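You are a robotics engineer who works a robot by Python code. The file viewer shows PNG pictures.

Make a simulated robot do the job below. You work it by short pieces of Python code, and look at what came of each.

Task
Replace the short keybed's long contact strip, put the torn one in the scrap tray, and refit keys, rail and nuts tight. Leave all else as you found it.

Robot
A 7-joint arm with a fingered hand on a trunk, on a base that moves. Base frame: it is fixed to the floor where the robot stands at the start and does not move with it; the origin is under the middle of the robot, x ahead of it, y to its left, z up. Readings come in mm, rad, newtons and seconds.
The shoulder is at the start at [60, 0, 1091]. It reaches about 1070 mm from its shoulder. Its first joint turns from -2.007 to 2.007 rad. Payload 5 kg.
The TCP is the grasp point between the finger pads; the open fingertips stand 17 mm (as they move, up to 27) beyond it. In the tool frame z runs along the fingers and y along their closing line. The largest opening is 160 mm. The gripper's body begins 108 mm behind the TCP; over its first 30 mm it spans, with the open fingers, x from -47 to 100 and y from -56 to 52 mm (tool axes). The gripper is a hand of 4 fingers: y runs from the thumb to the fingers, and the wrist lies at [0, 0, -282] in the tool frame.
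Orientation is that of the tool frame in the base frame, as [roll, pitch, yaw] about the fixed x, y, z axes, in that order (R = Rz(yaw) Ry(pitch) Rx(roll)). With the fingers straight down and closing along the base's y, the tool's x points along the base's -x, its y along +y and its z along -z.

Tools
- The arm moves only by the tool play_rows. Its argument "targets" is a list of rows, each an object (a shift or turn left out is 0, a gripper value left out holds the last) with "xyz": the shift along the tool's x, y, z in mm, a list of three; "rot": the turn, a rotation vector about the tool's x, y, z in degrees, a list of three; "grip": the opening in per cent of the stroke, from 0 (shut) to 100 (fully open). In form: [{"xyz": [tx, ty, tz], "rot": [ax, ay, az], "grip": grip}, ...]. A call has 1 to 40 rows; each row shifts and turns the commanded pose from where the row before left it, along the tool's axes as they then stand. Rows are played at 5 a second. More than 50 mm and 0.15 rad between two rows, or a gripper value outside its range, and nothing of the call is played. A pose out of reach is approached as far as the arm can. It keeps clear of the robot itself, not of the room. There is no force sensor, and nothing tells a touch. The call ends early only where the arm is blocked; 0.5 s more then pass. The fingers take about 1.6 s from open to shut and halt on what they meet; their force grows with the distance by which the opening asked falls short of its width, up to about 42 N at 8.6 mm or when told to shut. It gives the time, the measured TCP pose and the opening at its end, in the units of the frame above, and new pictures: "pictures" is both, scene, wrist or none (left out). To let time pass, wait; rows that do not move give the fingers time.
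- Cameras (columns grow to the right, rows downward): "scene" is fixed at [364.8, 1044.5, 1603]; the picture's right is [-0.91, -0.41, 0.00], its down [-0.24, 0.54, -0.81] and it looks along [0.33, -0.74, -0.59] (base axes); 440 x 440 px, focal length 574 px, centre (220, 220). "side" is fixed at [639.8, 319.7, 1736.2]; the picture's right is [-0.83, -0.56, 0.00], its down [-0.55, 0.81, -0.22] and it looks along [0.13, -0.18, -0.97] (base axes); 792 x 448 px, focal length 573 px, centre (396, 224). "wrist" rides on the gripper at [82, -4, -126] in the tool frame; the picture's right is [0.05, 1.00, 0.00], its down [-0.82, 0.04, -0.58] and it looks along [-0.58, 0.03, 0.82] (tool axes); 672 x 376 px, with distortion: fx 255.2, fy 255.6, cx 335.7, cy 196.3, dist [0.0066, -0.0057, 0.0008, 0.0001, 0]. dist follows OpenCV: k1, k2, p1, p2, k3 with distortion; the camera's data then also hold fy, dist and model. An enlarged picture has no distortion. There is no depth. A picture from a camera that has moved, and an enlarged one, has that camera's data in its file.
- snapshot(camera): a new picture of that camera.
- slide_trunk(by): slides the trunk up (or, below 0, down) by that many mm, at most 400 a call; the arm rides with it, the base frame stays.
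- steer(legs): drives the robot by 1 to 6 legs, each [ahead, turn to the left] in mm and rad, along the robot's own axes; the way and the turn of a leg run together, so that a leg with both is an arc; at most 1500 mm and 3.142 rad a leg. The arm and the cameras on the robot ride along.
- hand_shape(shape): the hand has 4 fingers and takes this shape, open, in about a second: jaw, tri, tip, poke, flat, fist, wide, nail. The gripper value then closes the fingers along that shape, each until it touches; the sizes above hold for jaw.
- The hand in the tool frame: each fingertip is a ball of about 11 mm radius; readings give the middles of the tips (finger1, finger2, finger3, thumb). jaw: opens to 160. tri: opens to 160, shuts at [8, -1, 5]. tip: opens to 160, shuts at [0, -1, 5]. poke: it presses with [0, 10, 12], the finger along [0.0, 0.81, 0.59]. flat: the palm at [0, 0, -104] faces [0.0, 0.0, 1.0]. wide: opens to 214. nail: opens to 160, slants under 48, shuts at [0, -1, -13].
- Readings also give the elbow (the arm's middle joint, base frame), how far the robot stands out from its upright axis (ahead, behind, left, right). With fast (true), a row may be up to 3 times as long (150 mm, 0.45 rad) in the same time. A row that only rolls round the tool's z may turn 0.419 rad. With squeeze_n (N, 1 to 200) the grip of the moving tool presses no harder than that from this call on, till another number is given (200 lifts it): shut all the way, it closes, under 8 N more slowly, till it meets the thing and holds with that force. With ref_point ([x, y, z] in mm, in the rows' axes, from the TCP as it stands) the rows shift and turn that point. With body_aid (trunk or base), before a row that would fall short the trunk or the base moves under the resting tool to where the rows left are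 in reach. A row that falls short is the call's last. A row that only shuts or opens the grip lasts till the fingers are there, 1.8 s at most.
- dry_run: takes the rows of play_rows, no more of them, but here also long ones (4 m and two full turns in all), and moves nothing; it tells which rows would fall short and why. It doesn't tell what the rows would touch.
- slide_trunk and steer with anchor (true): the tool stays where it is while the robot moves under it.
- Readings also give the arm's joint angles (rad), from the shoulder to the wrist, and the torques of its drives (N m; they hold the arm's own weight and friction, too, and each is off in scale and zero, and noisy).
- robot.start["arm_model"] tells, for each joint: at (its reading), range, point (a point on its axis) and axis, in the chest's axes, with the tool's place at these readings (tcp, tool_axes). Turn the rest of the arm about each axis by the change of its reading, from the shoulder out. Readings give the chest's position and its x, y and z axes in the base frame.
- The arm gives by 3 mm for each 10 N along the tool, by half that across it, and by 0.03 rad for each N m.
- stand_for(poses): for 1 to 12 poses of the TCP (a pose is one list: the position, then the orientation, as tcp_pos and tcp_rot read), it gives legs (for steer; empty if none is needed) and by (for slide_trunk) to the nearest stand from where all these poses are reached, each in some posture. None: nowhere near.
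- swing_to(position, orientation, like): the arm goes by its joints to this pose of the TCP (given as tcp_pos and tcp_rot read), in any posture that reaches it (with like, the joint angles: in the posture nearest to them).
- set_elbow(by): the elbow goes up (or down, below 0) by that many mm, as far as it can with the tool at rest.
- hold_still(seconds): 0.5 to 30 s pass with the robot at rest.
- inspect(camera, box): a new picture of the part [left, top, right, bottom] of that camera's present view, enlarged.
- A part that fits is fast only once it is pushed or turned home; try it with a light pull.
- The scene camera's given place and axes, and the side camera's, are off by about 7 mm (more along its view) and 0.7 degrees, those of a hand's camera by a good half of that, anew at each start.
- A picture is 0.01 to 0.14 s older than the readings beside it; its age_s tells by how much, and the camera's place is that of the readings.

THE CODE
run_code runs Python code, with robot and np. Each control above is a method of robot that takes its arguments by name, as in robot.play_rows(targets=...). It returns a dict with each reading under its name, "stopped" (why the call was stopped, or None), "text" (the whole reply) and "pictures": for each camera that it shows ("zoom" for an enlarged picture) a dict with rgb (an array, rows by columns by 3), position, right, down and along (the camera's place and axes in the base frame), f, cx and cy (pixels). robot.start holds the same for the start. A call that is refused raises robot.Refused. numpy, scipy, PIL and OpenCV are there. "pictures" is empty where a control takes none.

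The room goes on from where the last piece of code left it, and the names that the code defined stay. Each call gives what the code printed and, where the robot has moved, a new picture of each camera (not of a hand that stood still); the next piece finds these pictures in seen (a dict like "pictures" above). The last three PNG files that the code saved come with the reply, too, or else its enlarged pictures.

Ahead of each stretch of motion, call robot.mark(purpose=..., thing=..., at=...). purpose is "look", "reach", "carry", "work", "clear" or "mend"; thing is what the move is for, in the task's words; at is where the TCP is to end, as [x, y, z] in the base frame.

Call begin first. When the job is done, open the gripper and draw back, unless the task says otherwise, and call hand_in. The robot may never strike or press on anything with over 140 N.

Request:
begin()

```text
The code runs in /workdir/runs/start0.
time: 0.0
tcp_pos: [574.2, 15.2, 941.7]
tcp_rot: [3.141, 0.0, -3.141]
width: 159.8
shape: jaw
fingertips: [[29.6, 89.7, 7.2], [-0.3, 89.6, 7.0], [-30.1, 89.9, 7.1], [0.0, -91.6, 3.8]]
joint angles: [0.094, 0.384, 0.148, 1.857, -0.356, 1.061, -1.768]
joint torques: [0.56, -31.63, -1.75, -10.24, -0.02, 0.17, -0.24]
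elbow: [240.7, -9.5, 1436.5]
trunk travel left (down, up): [-700.0, 290.0]
robot x, y, heading: [0.9, -1.1, -0.0]
stands out: [629.0, 302.0, 345.0, 345.0]
chest position: [0.5, -0.3, 1090.4]
chest axes: [[1.0, 0.0, -0.0001], [0.0, 1.0, -0.0001], [0.0001, 0.0001, 1.0]]
at 0 s; pictures: scene, wrist, side
```

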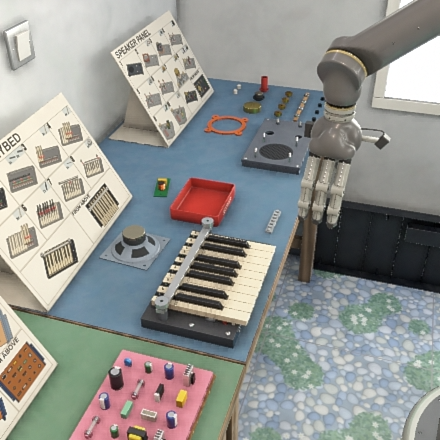

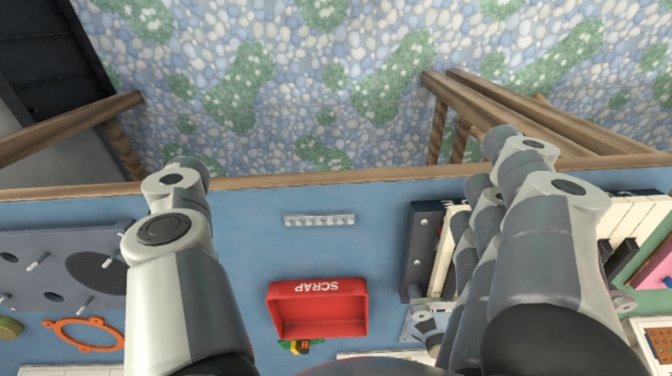

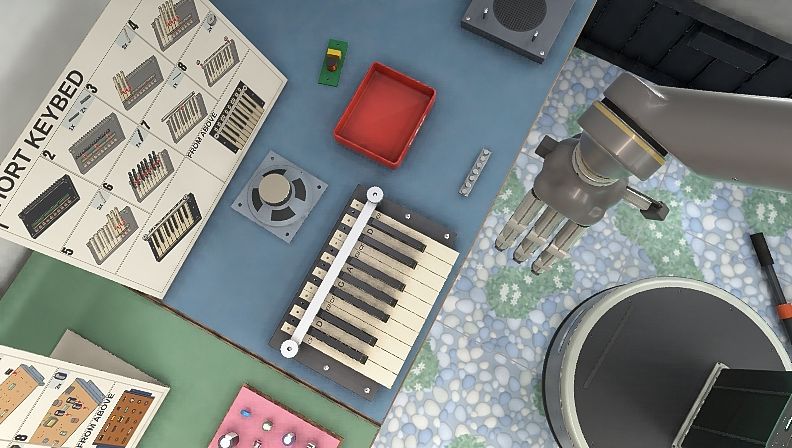

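```python
from PIL import Image
import json
print(robot.start.keys())
print(robot.start['text'])
print(robot.start['arm_model'])
def sv(p,name,scale=1):
    im=Image.fromarray(np.asarray(p['rgb']).astype(np.uint8))
    if scale!=1: im=im.resize((int(im.width*scale),int(im.height*scale)),Image.LANCZOS)
    im.save(name)
r=robot.inspect(camera='side',box=[0,0,300,300]); print(r['text']); z1=r['pictures']['zoom']; print({k:(v if k!='rgb' else v.shape) for k,v in z1.items()})
sv(z1,'a.png')
r=robot.inspect(camera='side',box=[250,170,480,410]); z2=r['pictures']['zoom']; sv(z2,'b.png')
r=robot.inspect(camera='scene',box=[120,190,300,370]); z3=r['pictures']['zoom']; sv(z3,'c.png')
```

```text
dict_keys(['stopped', 'text', 'time', 'tcp_pos', 'tcp_rot', 'width', 'shape', 'fingertips', 'joint angles', 'joint torques', 'elbow', 'trunk travel left (down, up)', 'robot x, y, heading', 'stands out', 'chest position', 'chest axes', 'pictures', 'arm_model'])
time: 0.0
tcp_pos: [574.2, 15.2, 941.7]
tcp_rot: [3.141, 0.0, -3.141]
width: 159.8
shape: jaw
fingertips: [[29.6, 89.7, 7.2], [-0.3, 89.6, 7.0], [-30.1, 89.9, 7.1], [0.0, -91.6, 3.8]]
joint angles: [0.094, 0.384, 0.148, 1.857, -0.356, 1.061, -1.768]
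joint torques: [0.56, -31.63, -1.75, -10.24, -0.02, 0.17, -0.24]
elbow: [240.7, -9.5, 1436.5]
trunk travel left (down, up): [-700.0, 290.0]
robot x, y, heading: [0.9, -1.1, -0.0]
stands out: [629.0, 302.0, 345.0, 345.0]
chest position: [0.5, -0.3, 1090.4]
chest axes: [[1.0, 0.0, -0.0001], [0.0, 1.0, -0.0001], [0.0001, 0.0001, 1.0]]
{'at': [0.09425, 0.38345, 0.14923, 1.85651, -0.35587, 1.06046, -1.76837], 'range': [[-1.95477, 1.95477], [-0.31416, 2.70526], [-2.56563, 2.56563], [0.03491, 2.56563], [-2.86234, 2.86234], [-2.86234, 2.86234], [-3.00197, 3.00197]], 'point': [[59.9, -0.1, -99.9], [59.9, -0.1, 0.1], [103.2, -4.2, 107.7], [240.7, -11.3, 344.2], [363.8, -3.2, 297.7], [573.5, 15.2, 133.0], [573.5, 15.3, 63.0]], 'axis': [[0.0001, 0.0001, -1.0], [0.0942, 0.9956, 0.0001], [0.3725, -0.0353, 0.9274], [-0.0441, 0.9975, 0.0557], [0.7844, 0.0691, -0.6163], [0.1699, 0.8492, -0.5], [0.0001, 0.0001, -1.0]], 'slides': [False, False, False, False, False, False, False], 'tcp': [573.6, 15.3, -148.7], 'tool_axes': [[-1.0, -0.0001, -0.0001], [-0.0001, 1.0, 0.0001], [0.0001, 0.0001, -1.0]]}
1.49 times; it has an f, cx and cy of its own
{'position': array([ 639.8,  319.7, 1736.2]), 'right': array([-0.8262, -0.5634,  0.    ]), 'down': array([-0.5492,  0.8054, -0.2229]), 'along': array([ 0.1256, -0.1841, -0.9748]), 'f': 855.2, 'cx': 591.4, 'cy': 334.5, 'age_s': 0.032, 'rgb': (448, 792, 3)}
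at 0 s; pictures: a.png, b.png, c.png
```

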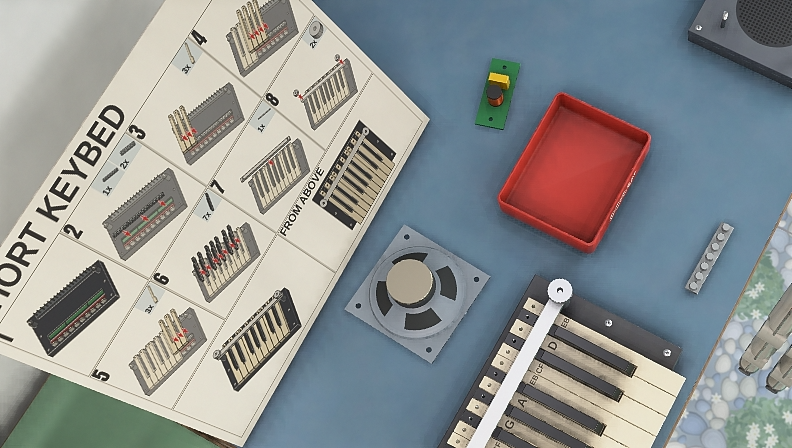

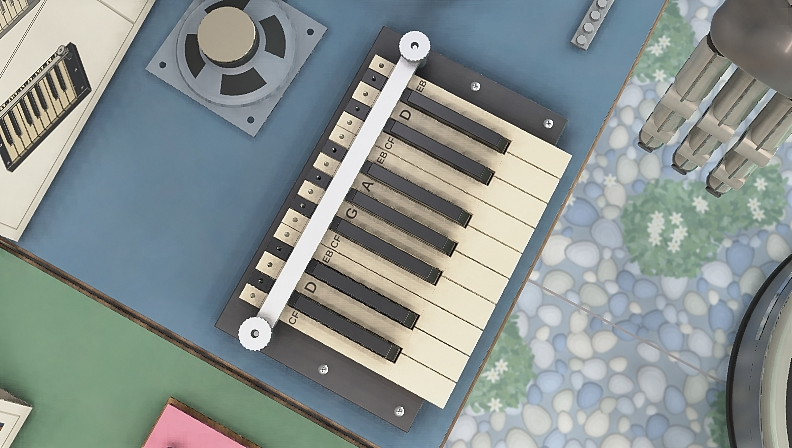

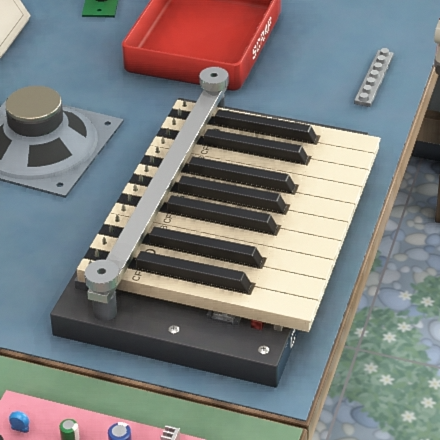

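```python
def zoom(cam,box,name,rot=0,scale=1):
    r=robot.inspect(camera=cam,box=box); z=r['pictures']['zoom']
    im=Image.fromarray(np.asarray(z['rgb']).astype(np.uint8))
    if scale!=1: im=im.resize((int(im.width*scale),int(im.height*scale)),Image.LANCZOS)
    if rot: im=im.rotate(rot,expand=True,resample=Image.BICUBIC)
    im.save(name)
    return z
zoom('side',[5,165,137,240],'a.png',-56,1.3)
zoom('side',[40,100,172,175],'b.png',-56,1.3)
zoom('side',[80,45,212,120],'c.png',-56,1.3)
```

```text
at 0 s; pictures: a.png, b.png, c.png
```

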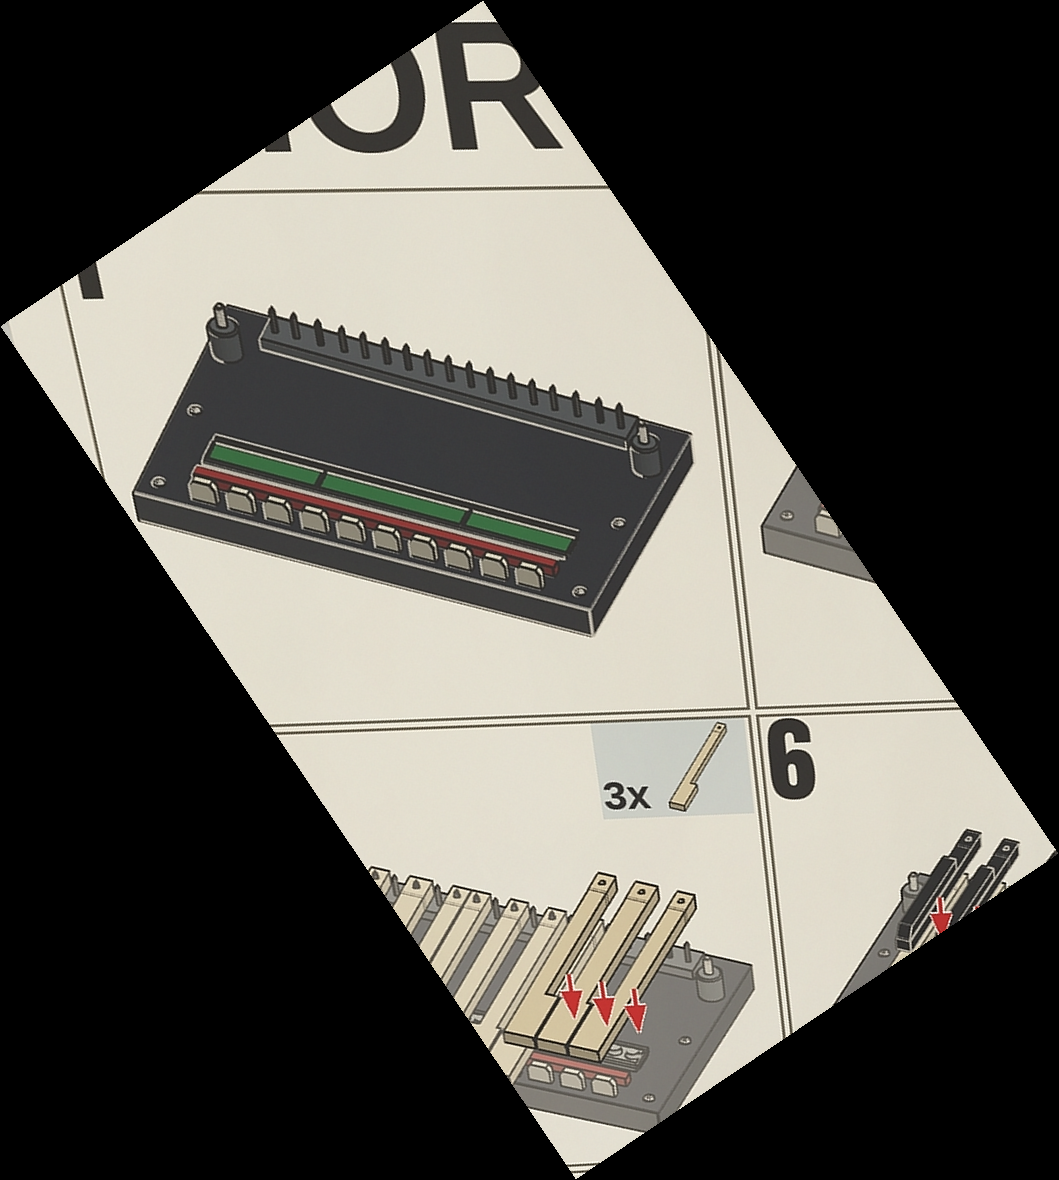

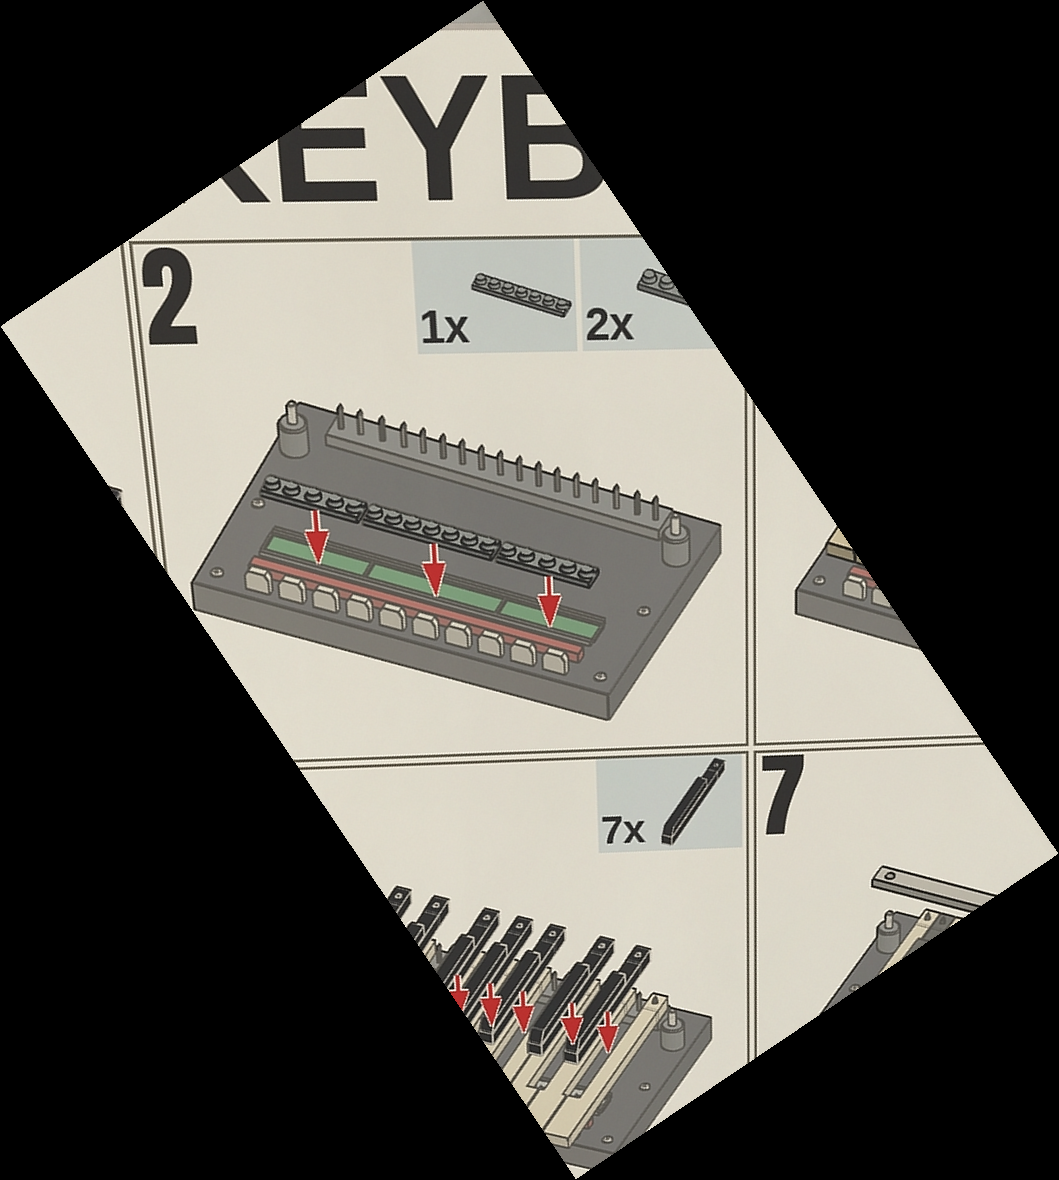

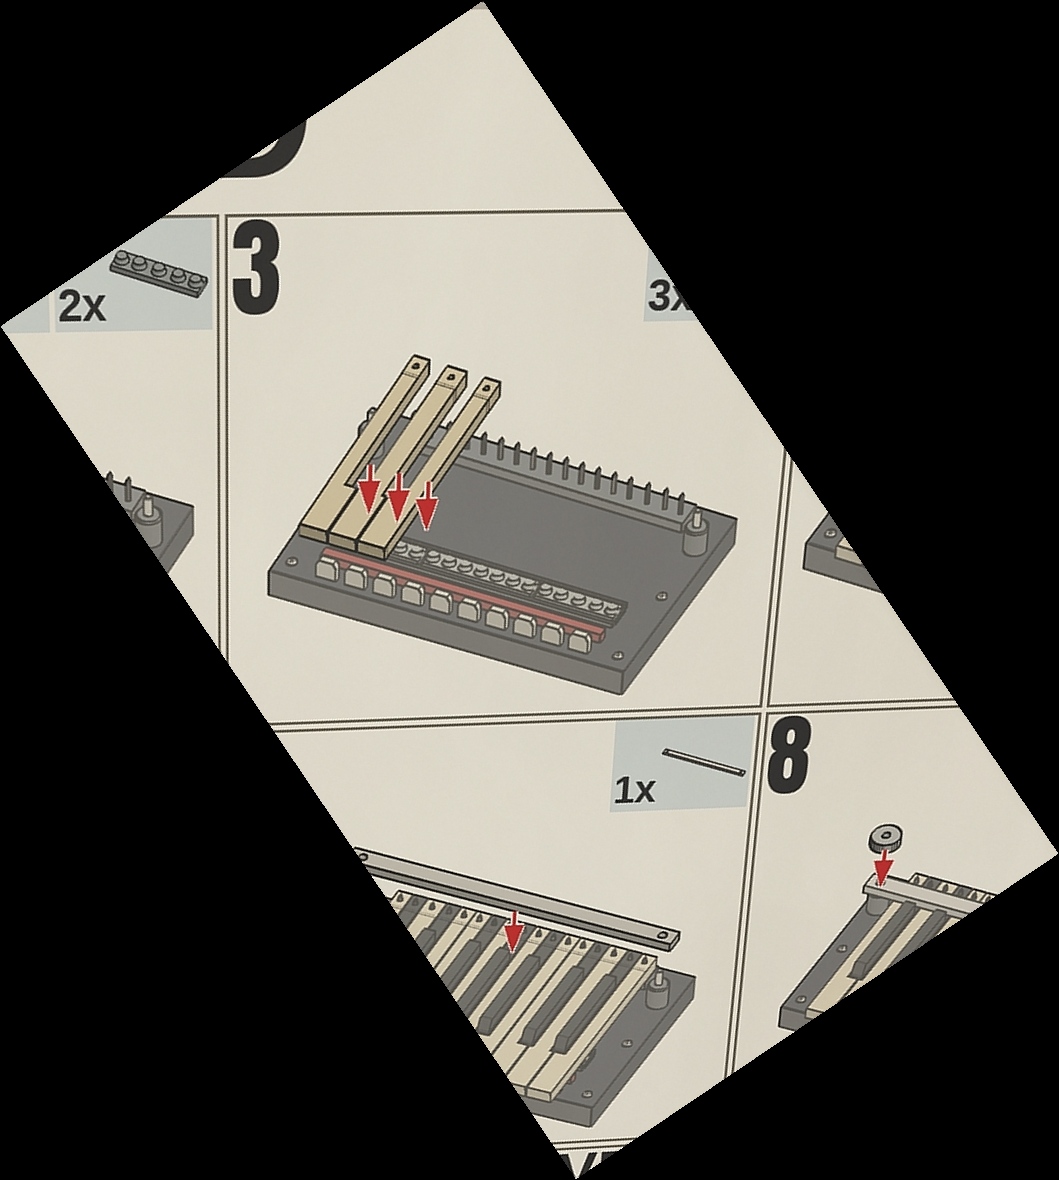

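```python
zoom('side',[110,0,242,75],'a.png',-56,1.3)
zoom('side',[155,30,287,105],'b.png',-56,1.3)
zoom('side',[170,80,302,155],'c.png',-56,1.3)
```

```text
at 0 s; pictures: a.png, b.png, c.png
```

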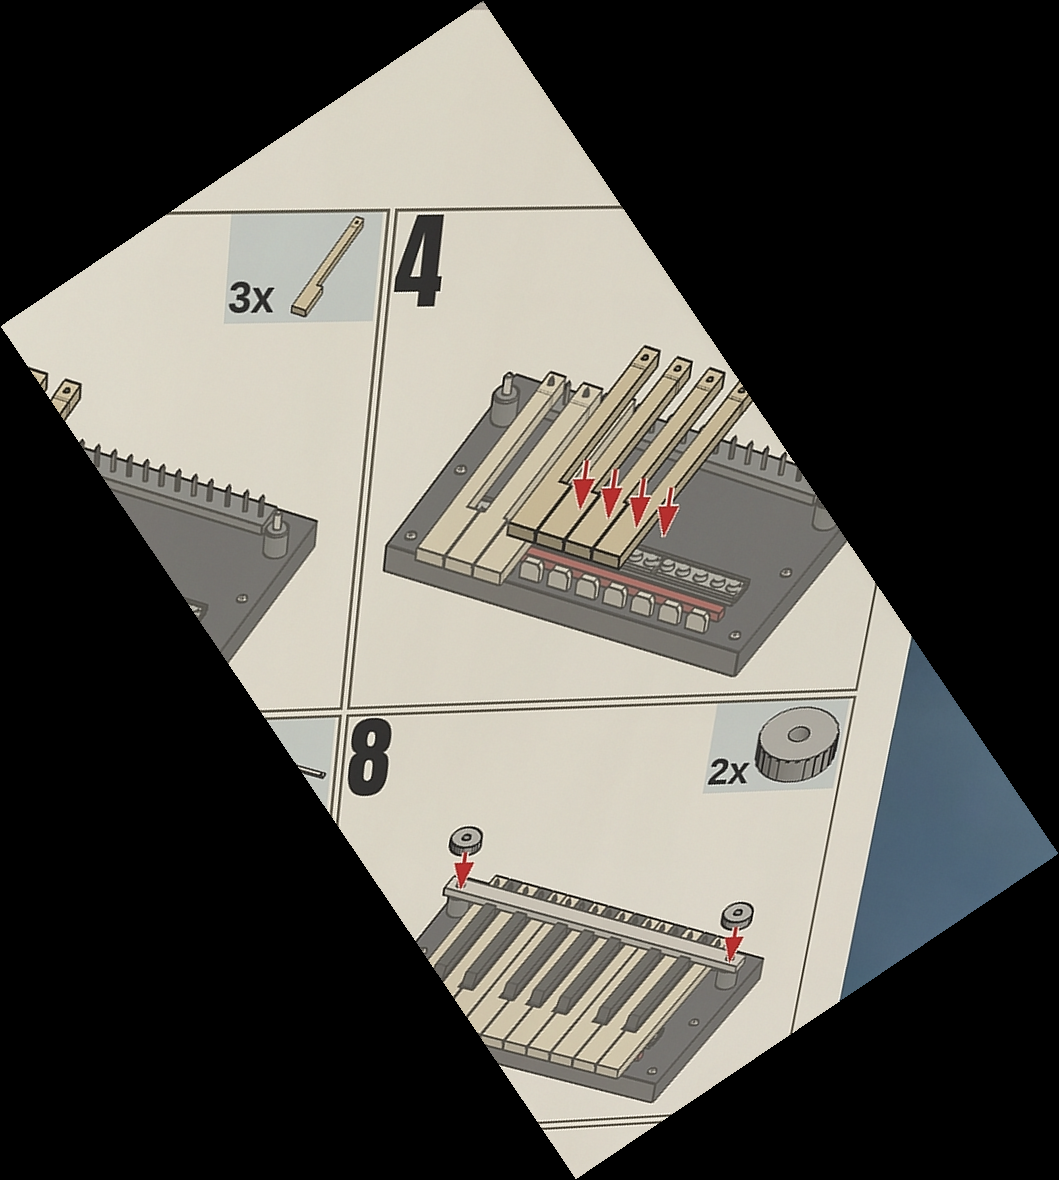

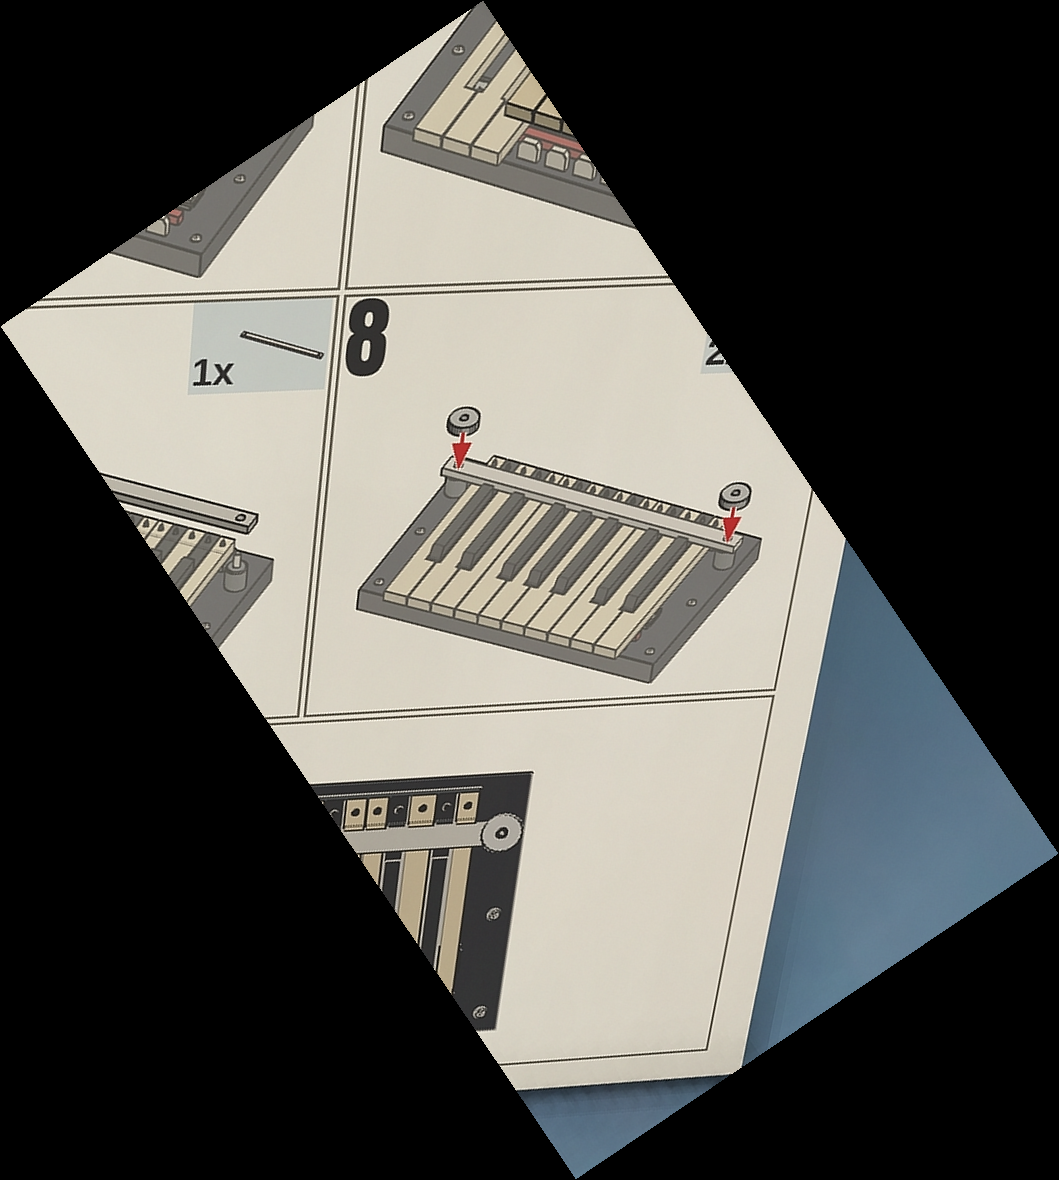

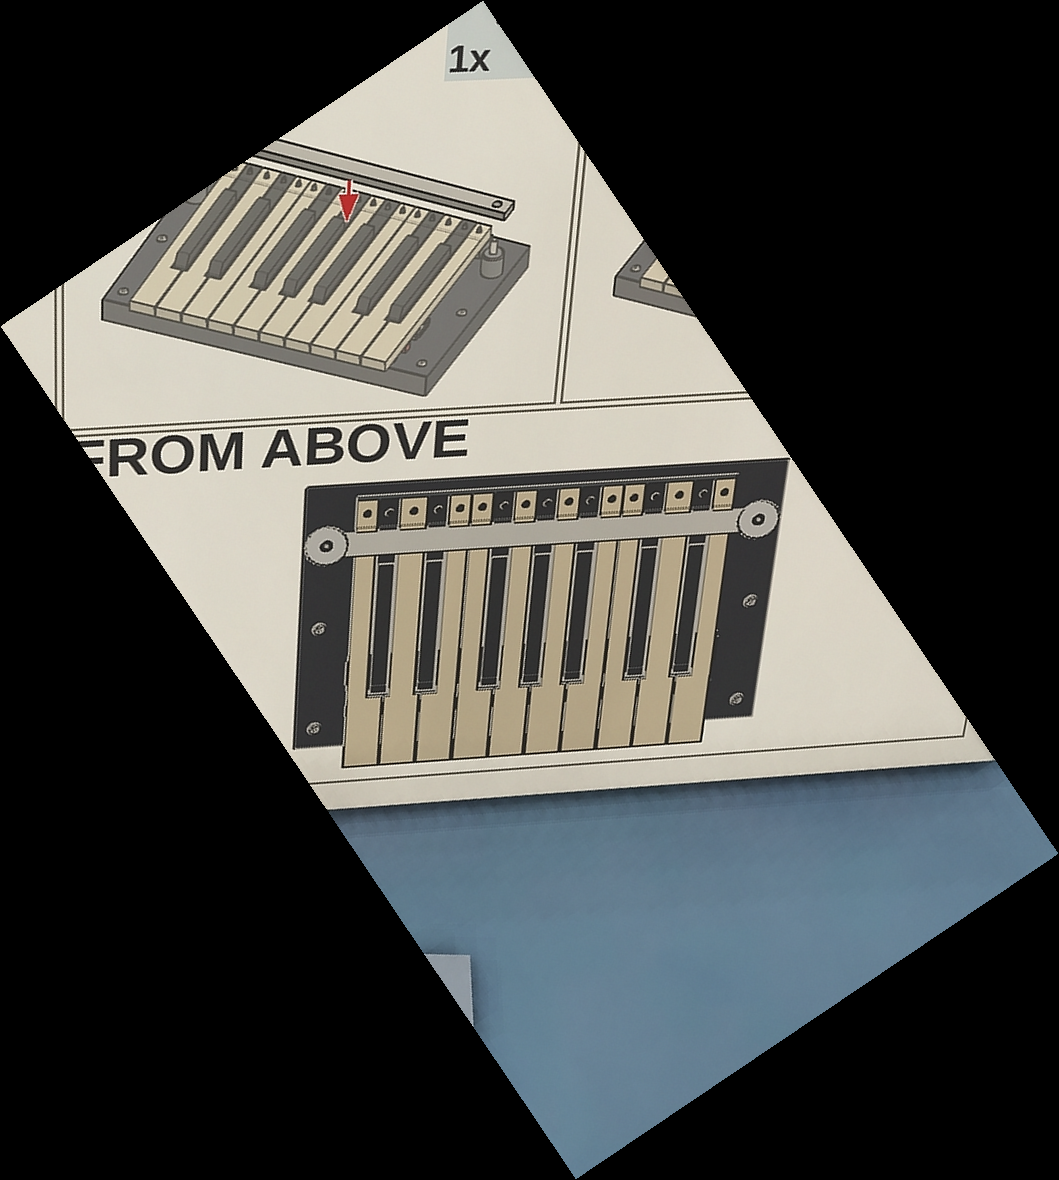

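```python
zoom('side',[100,190,232,265],'a.png',-56,1.3)
zoom('side',[90,135,222,210],'b.png',-56,1.3)
zoom('side',[120,80,252,155],'c.png',-56,1.3)
```

```text
at 0 s; pictures: a.png, b.png, c.png
```

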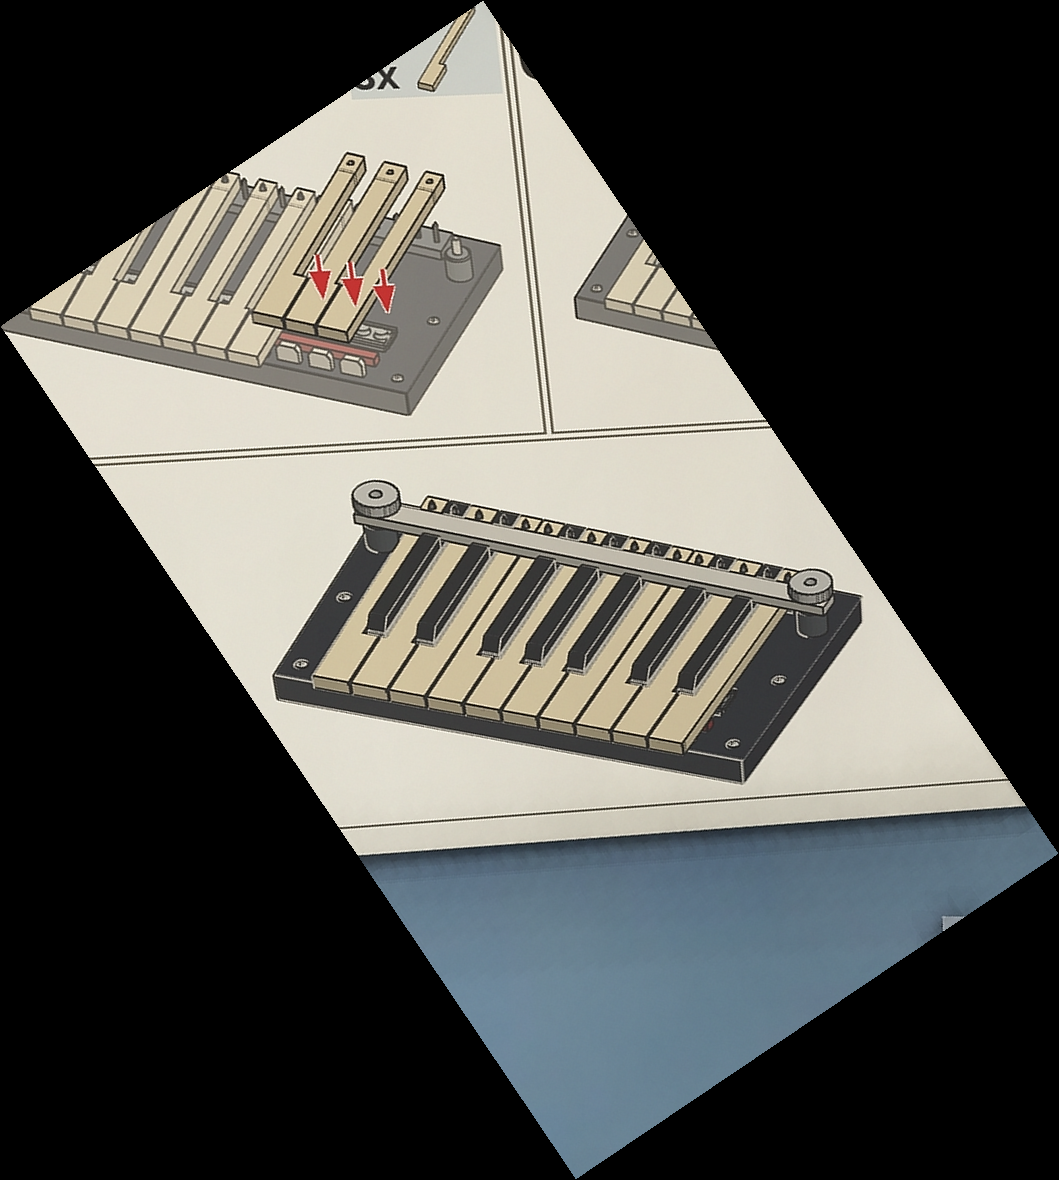

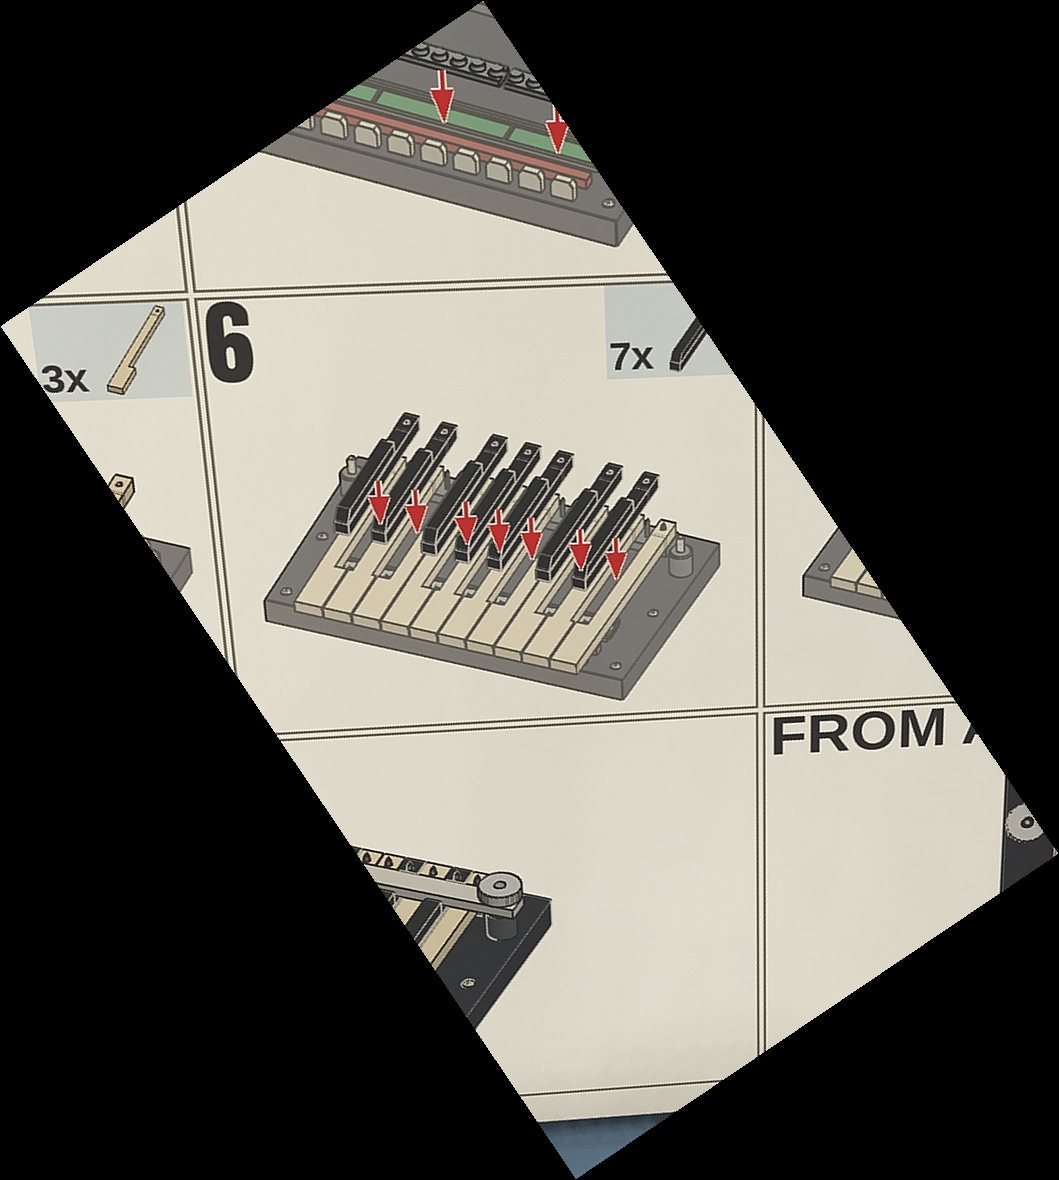

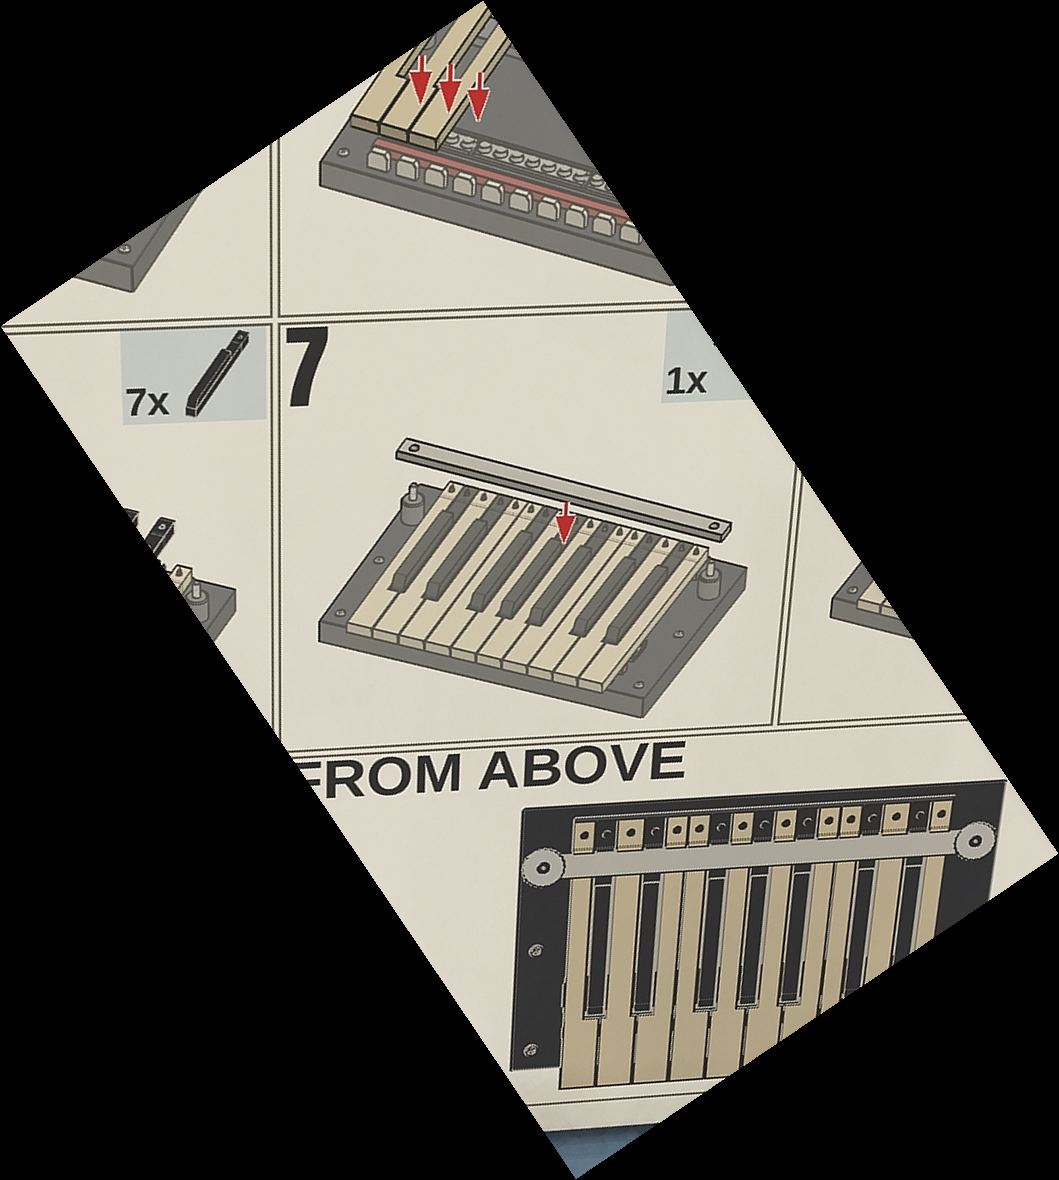

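```python
zs1=zoom('side',[305,180,437,255],'a.png',0,1.5)
zs2=zoom('side',[255,295,387,370],'b.png',0,1.5)
zs3=zoom('side',[280,235,412,310],'c.png',0,1.5)
```

```text
at 0 s; pictures: a.png, b.png, c.png
```

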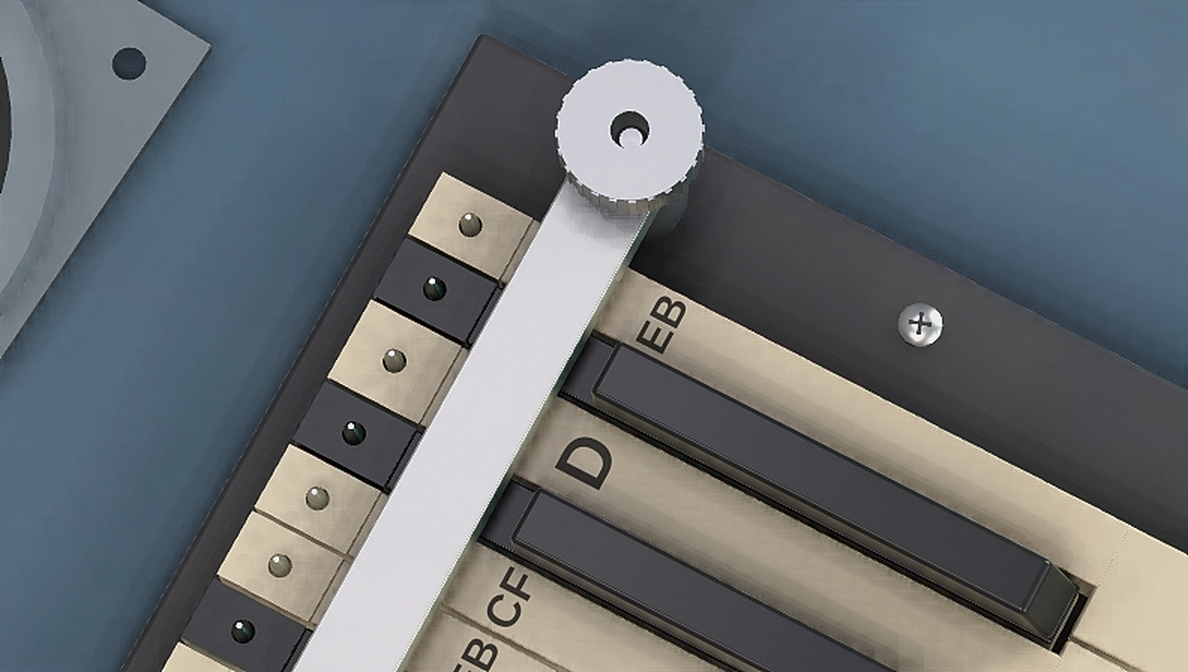

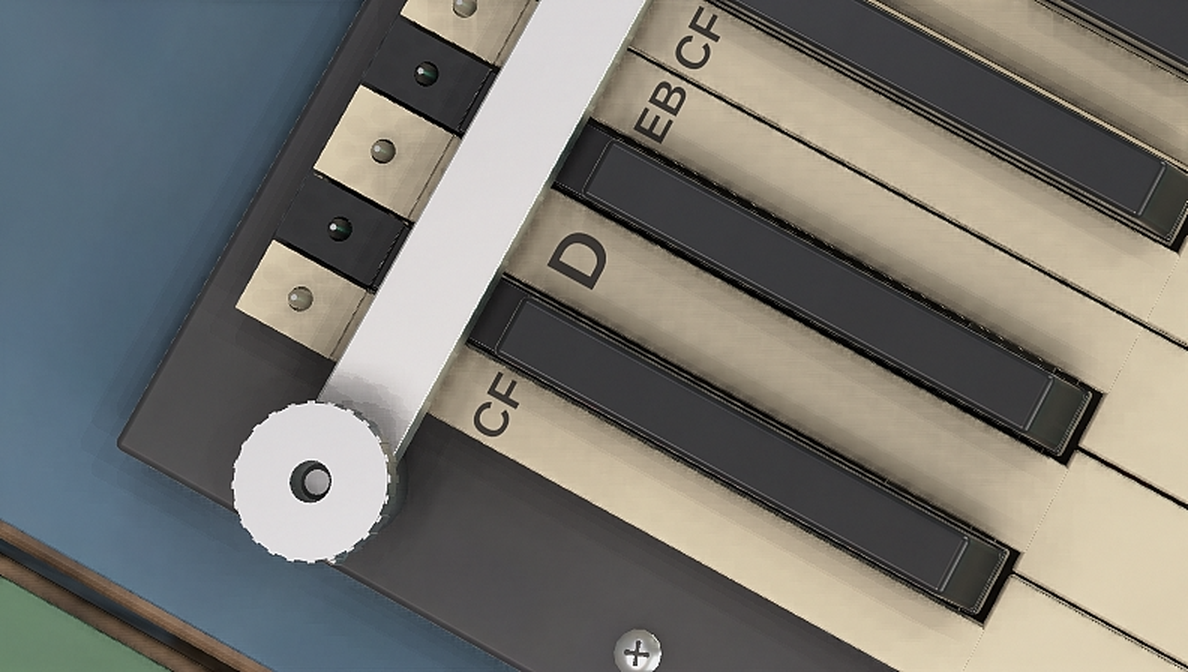

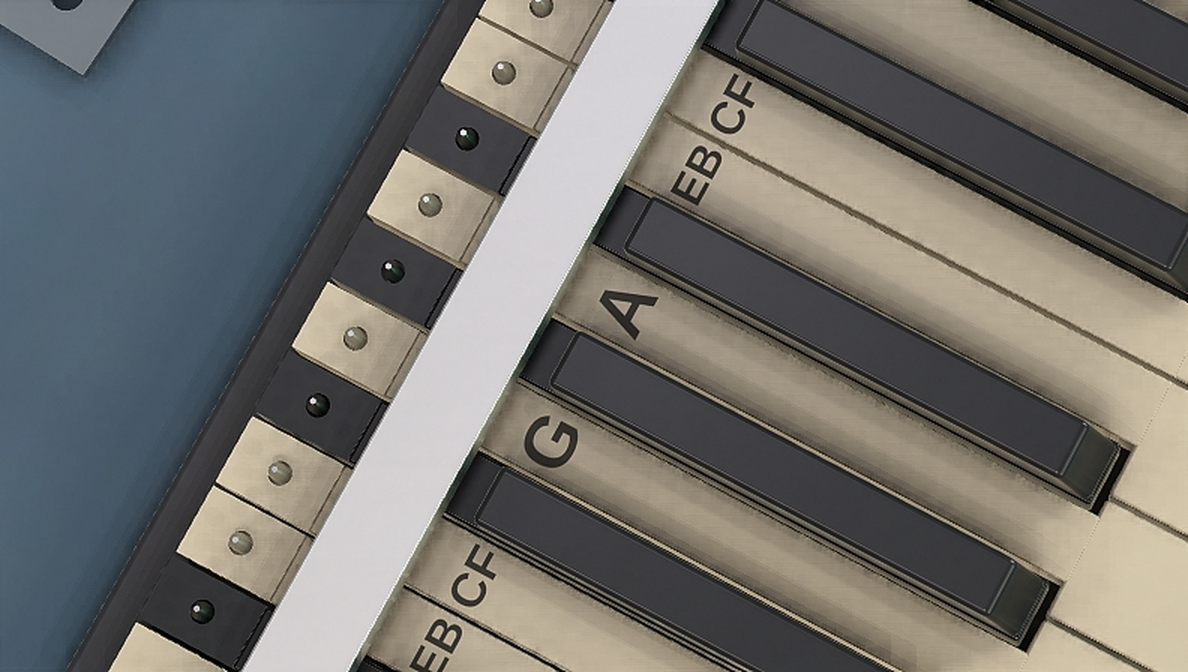

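```python
zc1=zoom('scene',[135,280,208,353],'a.png',0,2)
zc2=zoom('scene',[190,280,263,353],'b.png',0,2)
zc3=zoom('scene',[175,205,248,278],'c.png',0,2)
```

```text
at 0 s; pictures: a.png, b.png, c.png
```

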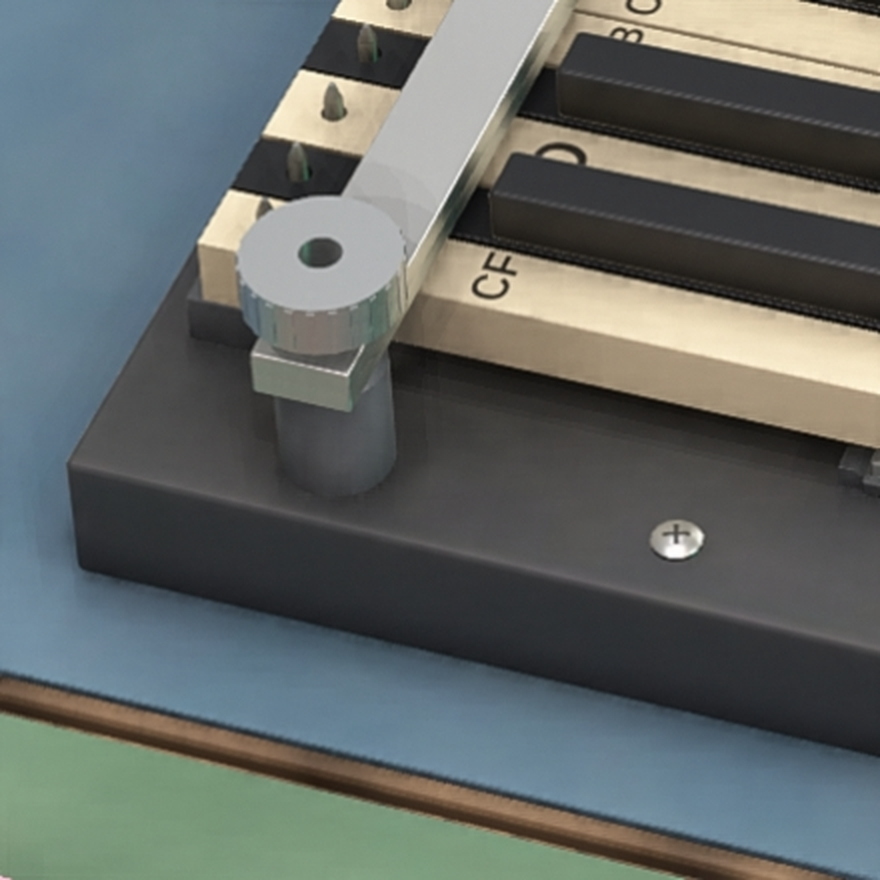

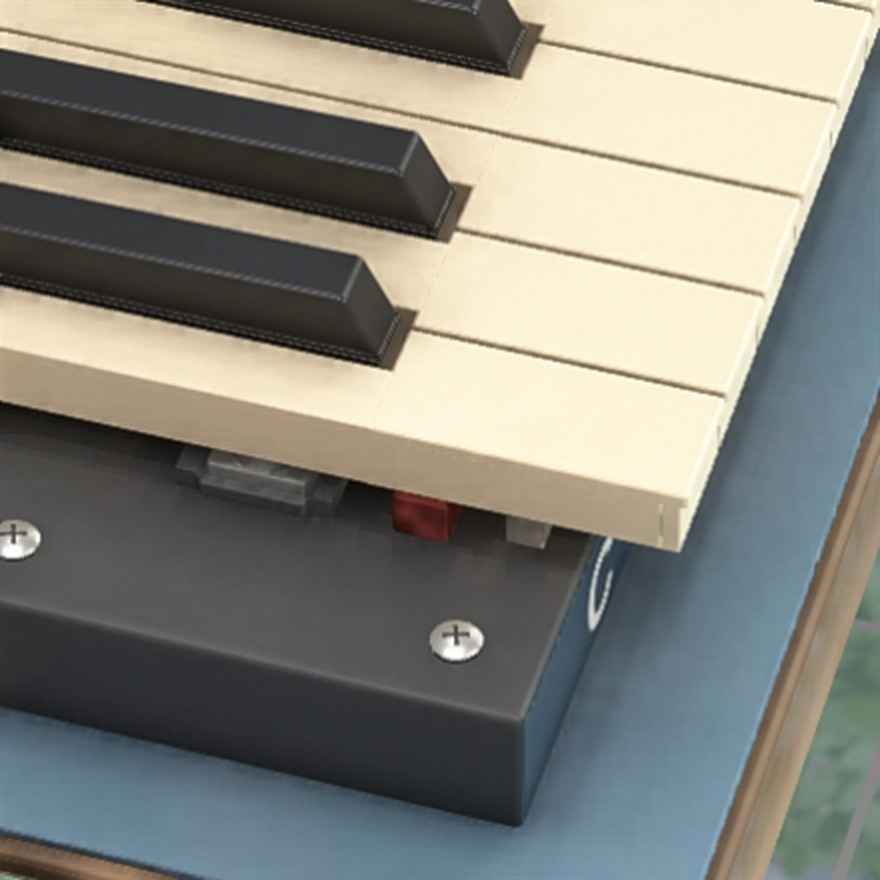

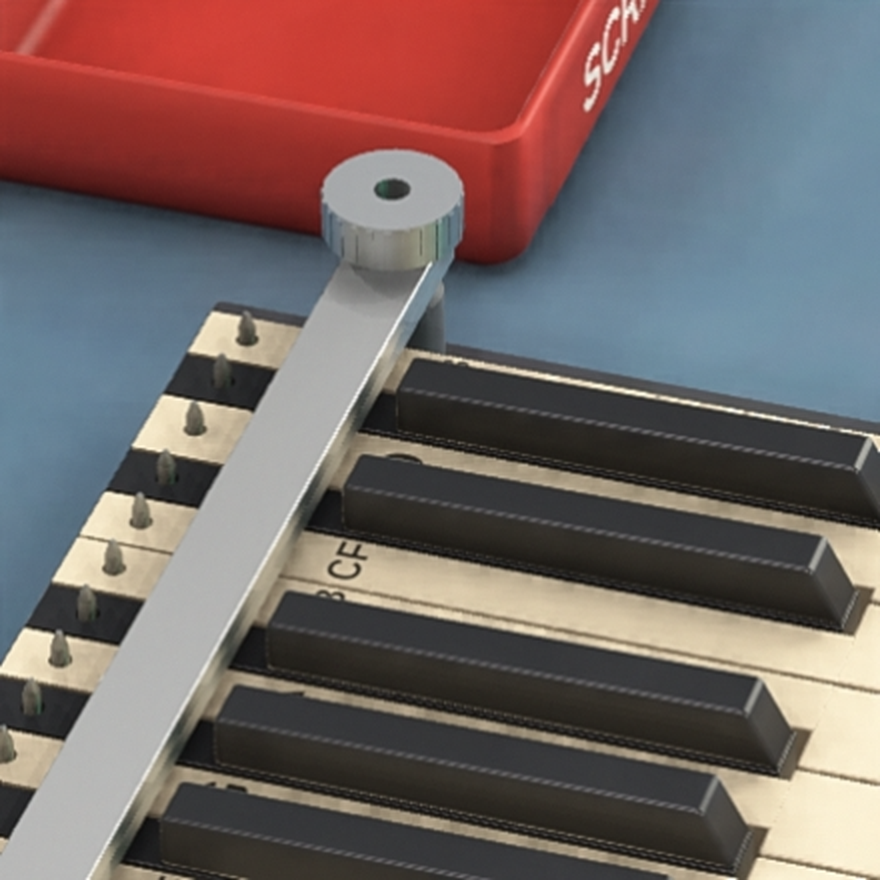

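```python
zw1=zoom('wrist',[370,185,510,330],'a.png',0,1.7)
zw2=zoom('wrist',[265,190,377,253],'b.png',0,1.7)
zs4=zoom('side',[410,135,542,210],'c.png',0,1.5)
for z in (zw1,zw2,zs4): print({k:(v if k!='rgb' else v.shape) for k,v in z.items()})
print({c:{k:(v if k!='rgb' else v.shape) for k,v in z.items()} for c,z in robot.start['pictures'].items()})
```

```text
{'position': array([ 491.2,   12.3, 1067.6]), 'right': array([-5.330e-02,  9.986e-01,  3.000e-04]), 'down': array([0.8154, 0.0433, 0.5773]), 'along': array([ 0.5765,  0.0311, -0.8165]), 'f': 667.2, 'cx': 63.8, 'cy': 29.5, 'age_s': 0.043, 'rgb': (378, 672, 3)}
{'position': array([ 491.2,   12.3, 1067.6]), 'right': array([-5.330e-02,  9.986e-01,  3.000e-04]), 'down': array([0.8154, 0.0433, 0.5773]), 'along': array([ 0.5765,  0.0311, -0.8165]), 'f': 1532.1, 'cx': 424.2, 'cy': 37.8, 'age_s': 0.043, 'rgb': (378, 672, 3)}
{'position': array([ 639.8,  319.7, 1736.2]), 'right': array([-0.8262, -0.5634,  0.    ]), 'down': array([-0.5492,  0.8054, -0.2229]), 'along': array([ 0.1256, -0.1841, -0.9748]), 'f': 3421.0, 'cx': -81.9, 'cy': 531.6, 'age_s': 0.032, 'rgb': (448, 792, 3)}
{'scene': {'position': array([ 364.8, 1044.5, 1603. ]), 'right': array([-0.9129, -0.4081,  0.    ]), 'down': array([-0.2392,  0.5352, -0.8102]), 'along': array([ 0.3306, -0.7396, -0.5862]), 'f': 573.6, 'cx': 220.0, 'cy': 220.0, 'age_s': 0.021, 'rgb': (440, 440, 3)}, 'wrist': {'position': array([ 491.2,   12.3, 1067.6]), 'right': array([-5.330e-02,  9.986e-01,  3.000e-04]), 'down': array([0.8154, 0.0433, 0.5773]), 'along': array([ 0.5765,  0.0311, -0.8165]), 'f': 255.2, 'cx': 335.7, 'cy': 196.3, 'fy': 255.6, 'dist': array([ 0.0066, -0.0057,  0.0008,  0.0001,  0.    ]), 'model': 'radial', 'age_s': 0.043, 'rgb': (376, 672, 3)}, 'side': {'position': array([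 639.8,  319.7, 1736.2]), 'right': array([-0.8262, -0.5634,  0.    ]), 'down': array([-0.5492,  0.8054, -0.2229]), 'along': array([ 0.1256, -0.1841, -0.9748]), 'f': 572.7, 'cx': 396.0, 'cy': 224.0, 'age_s': 0.032, 'rgb': (448, 792, 3)}}
at 0 s; pictures: a.png, b.png, c.png
```

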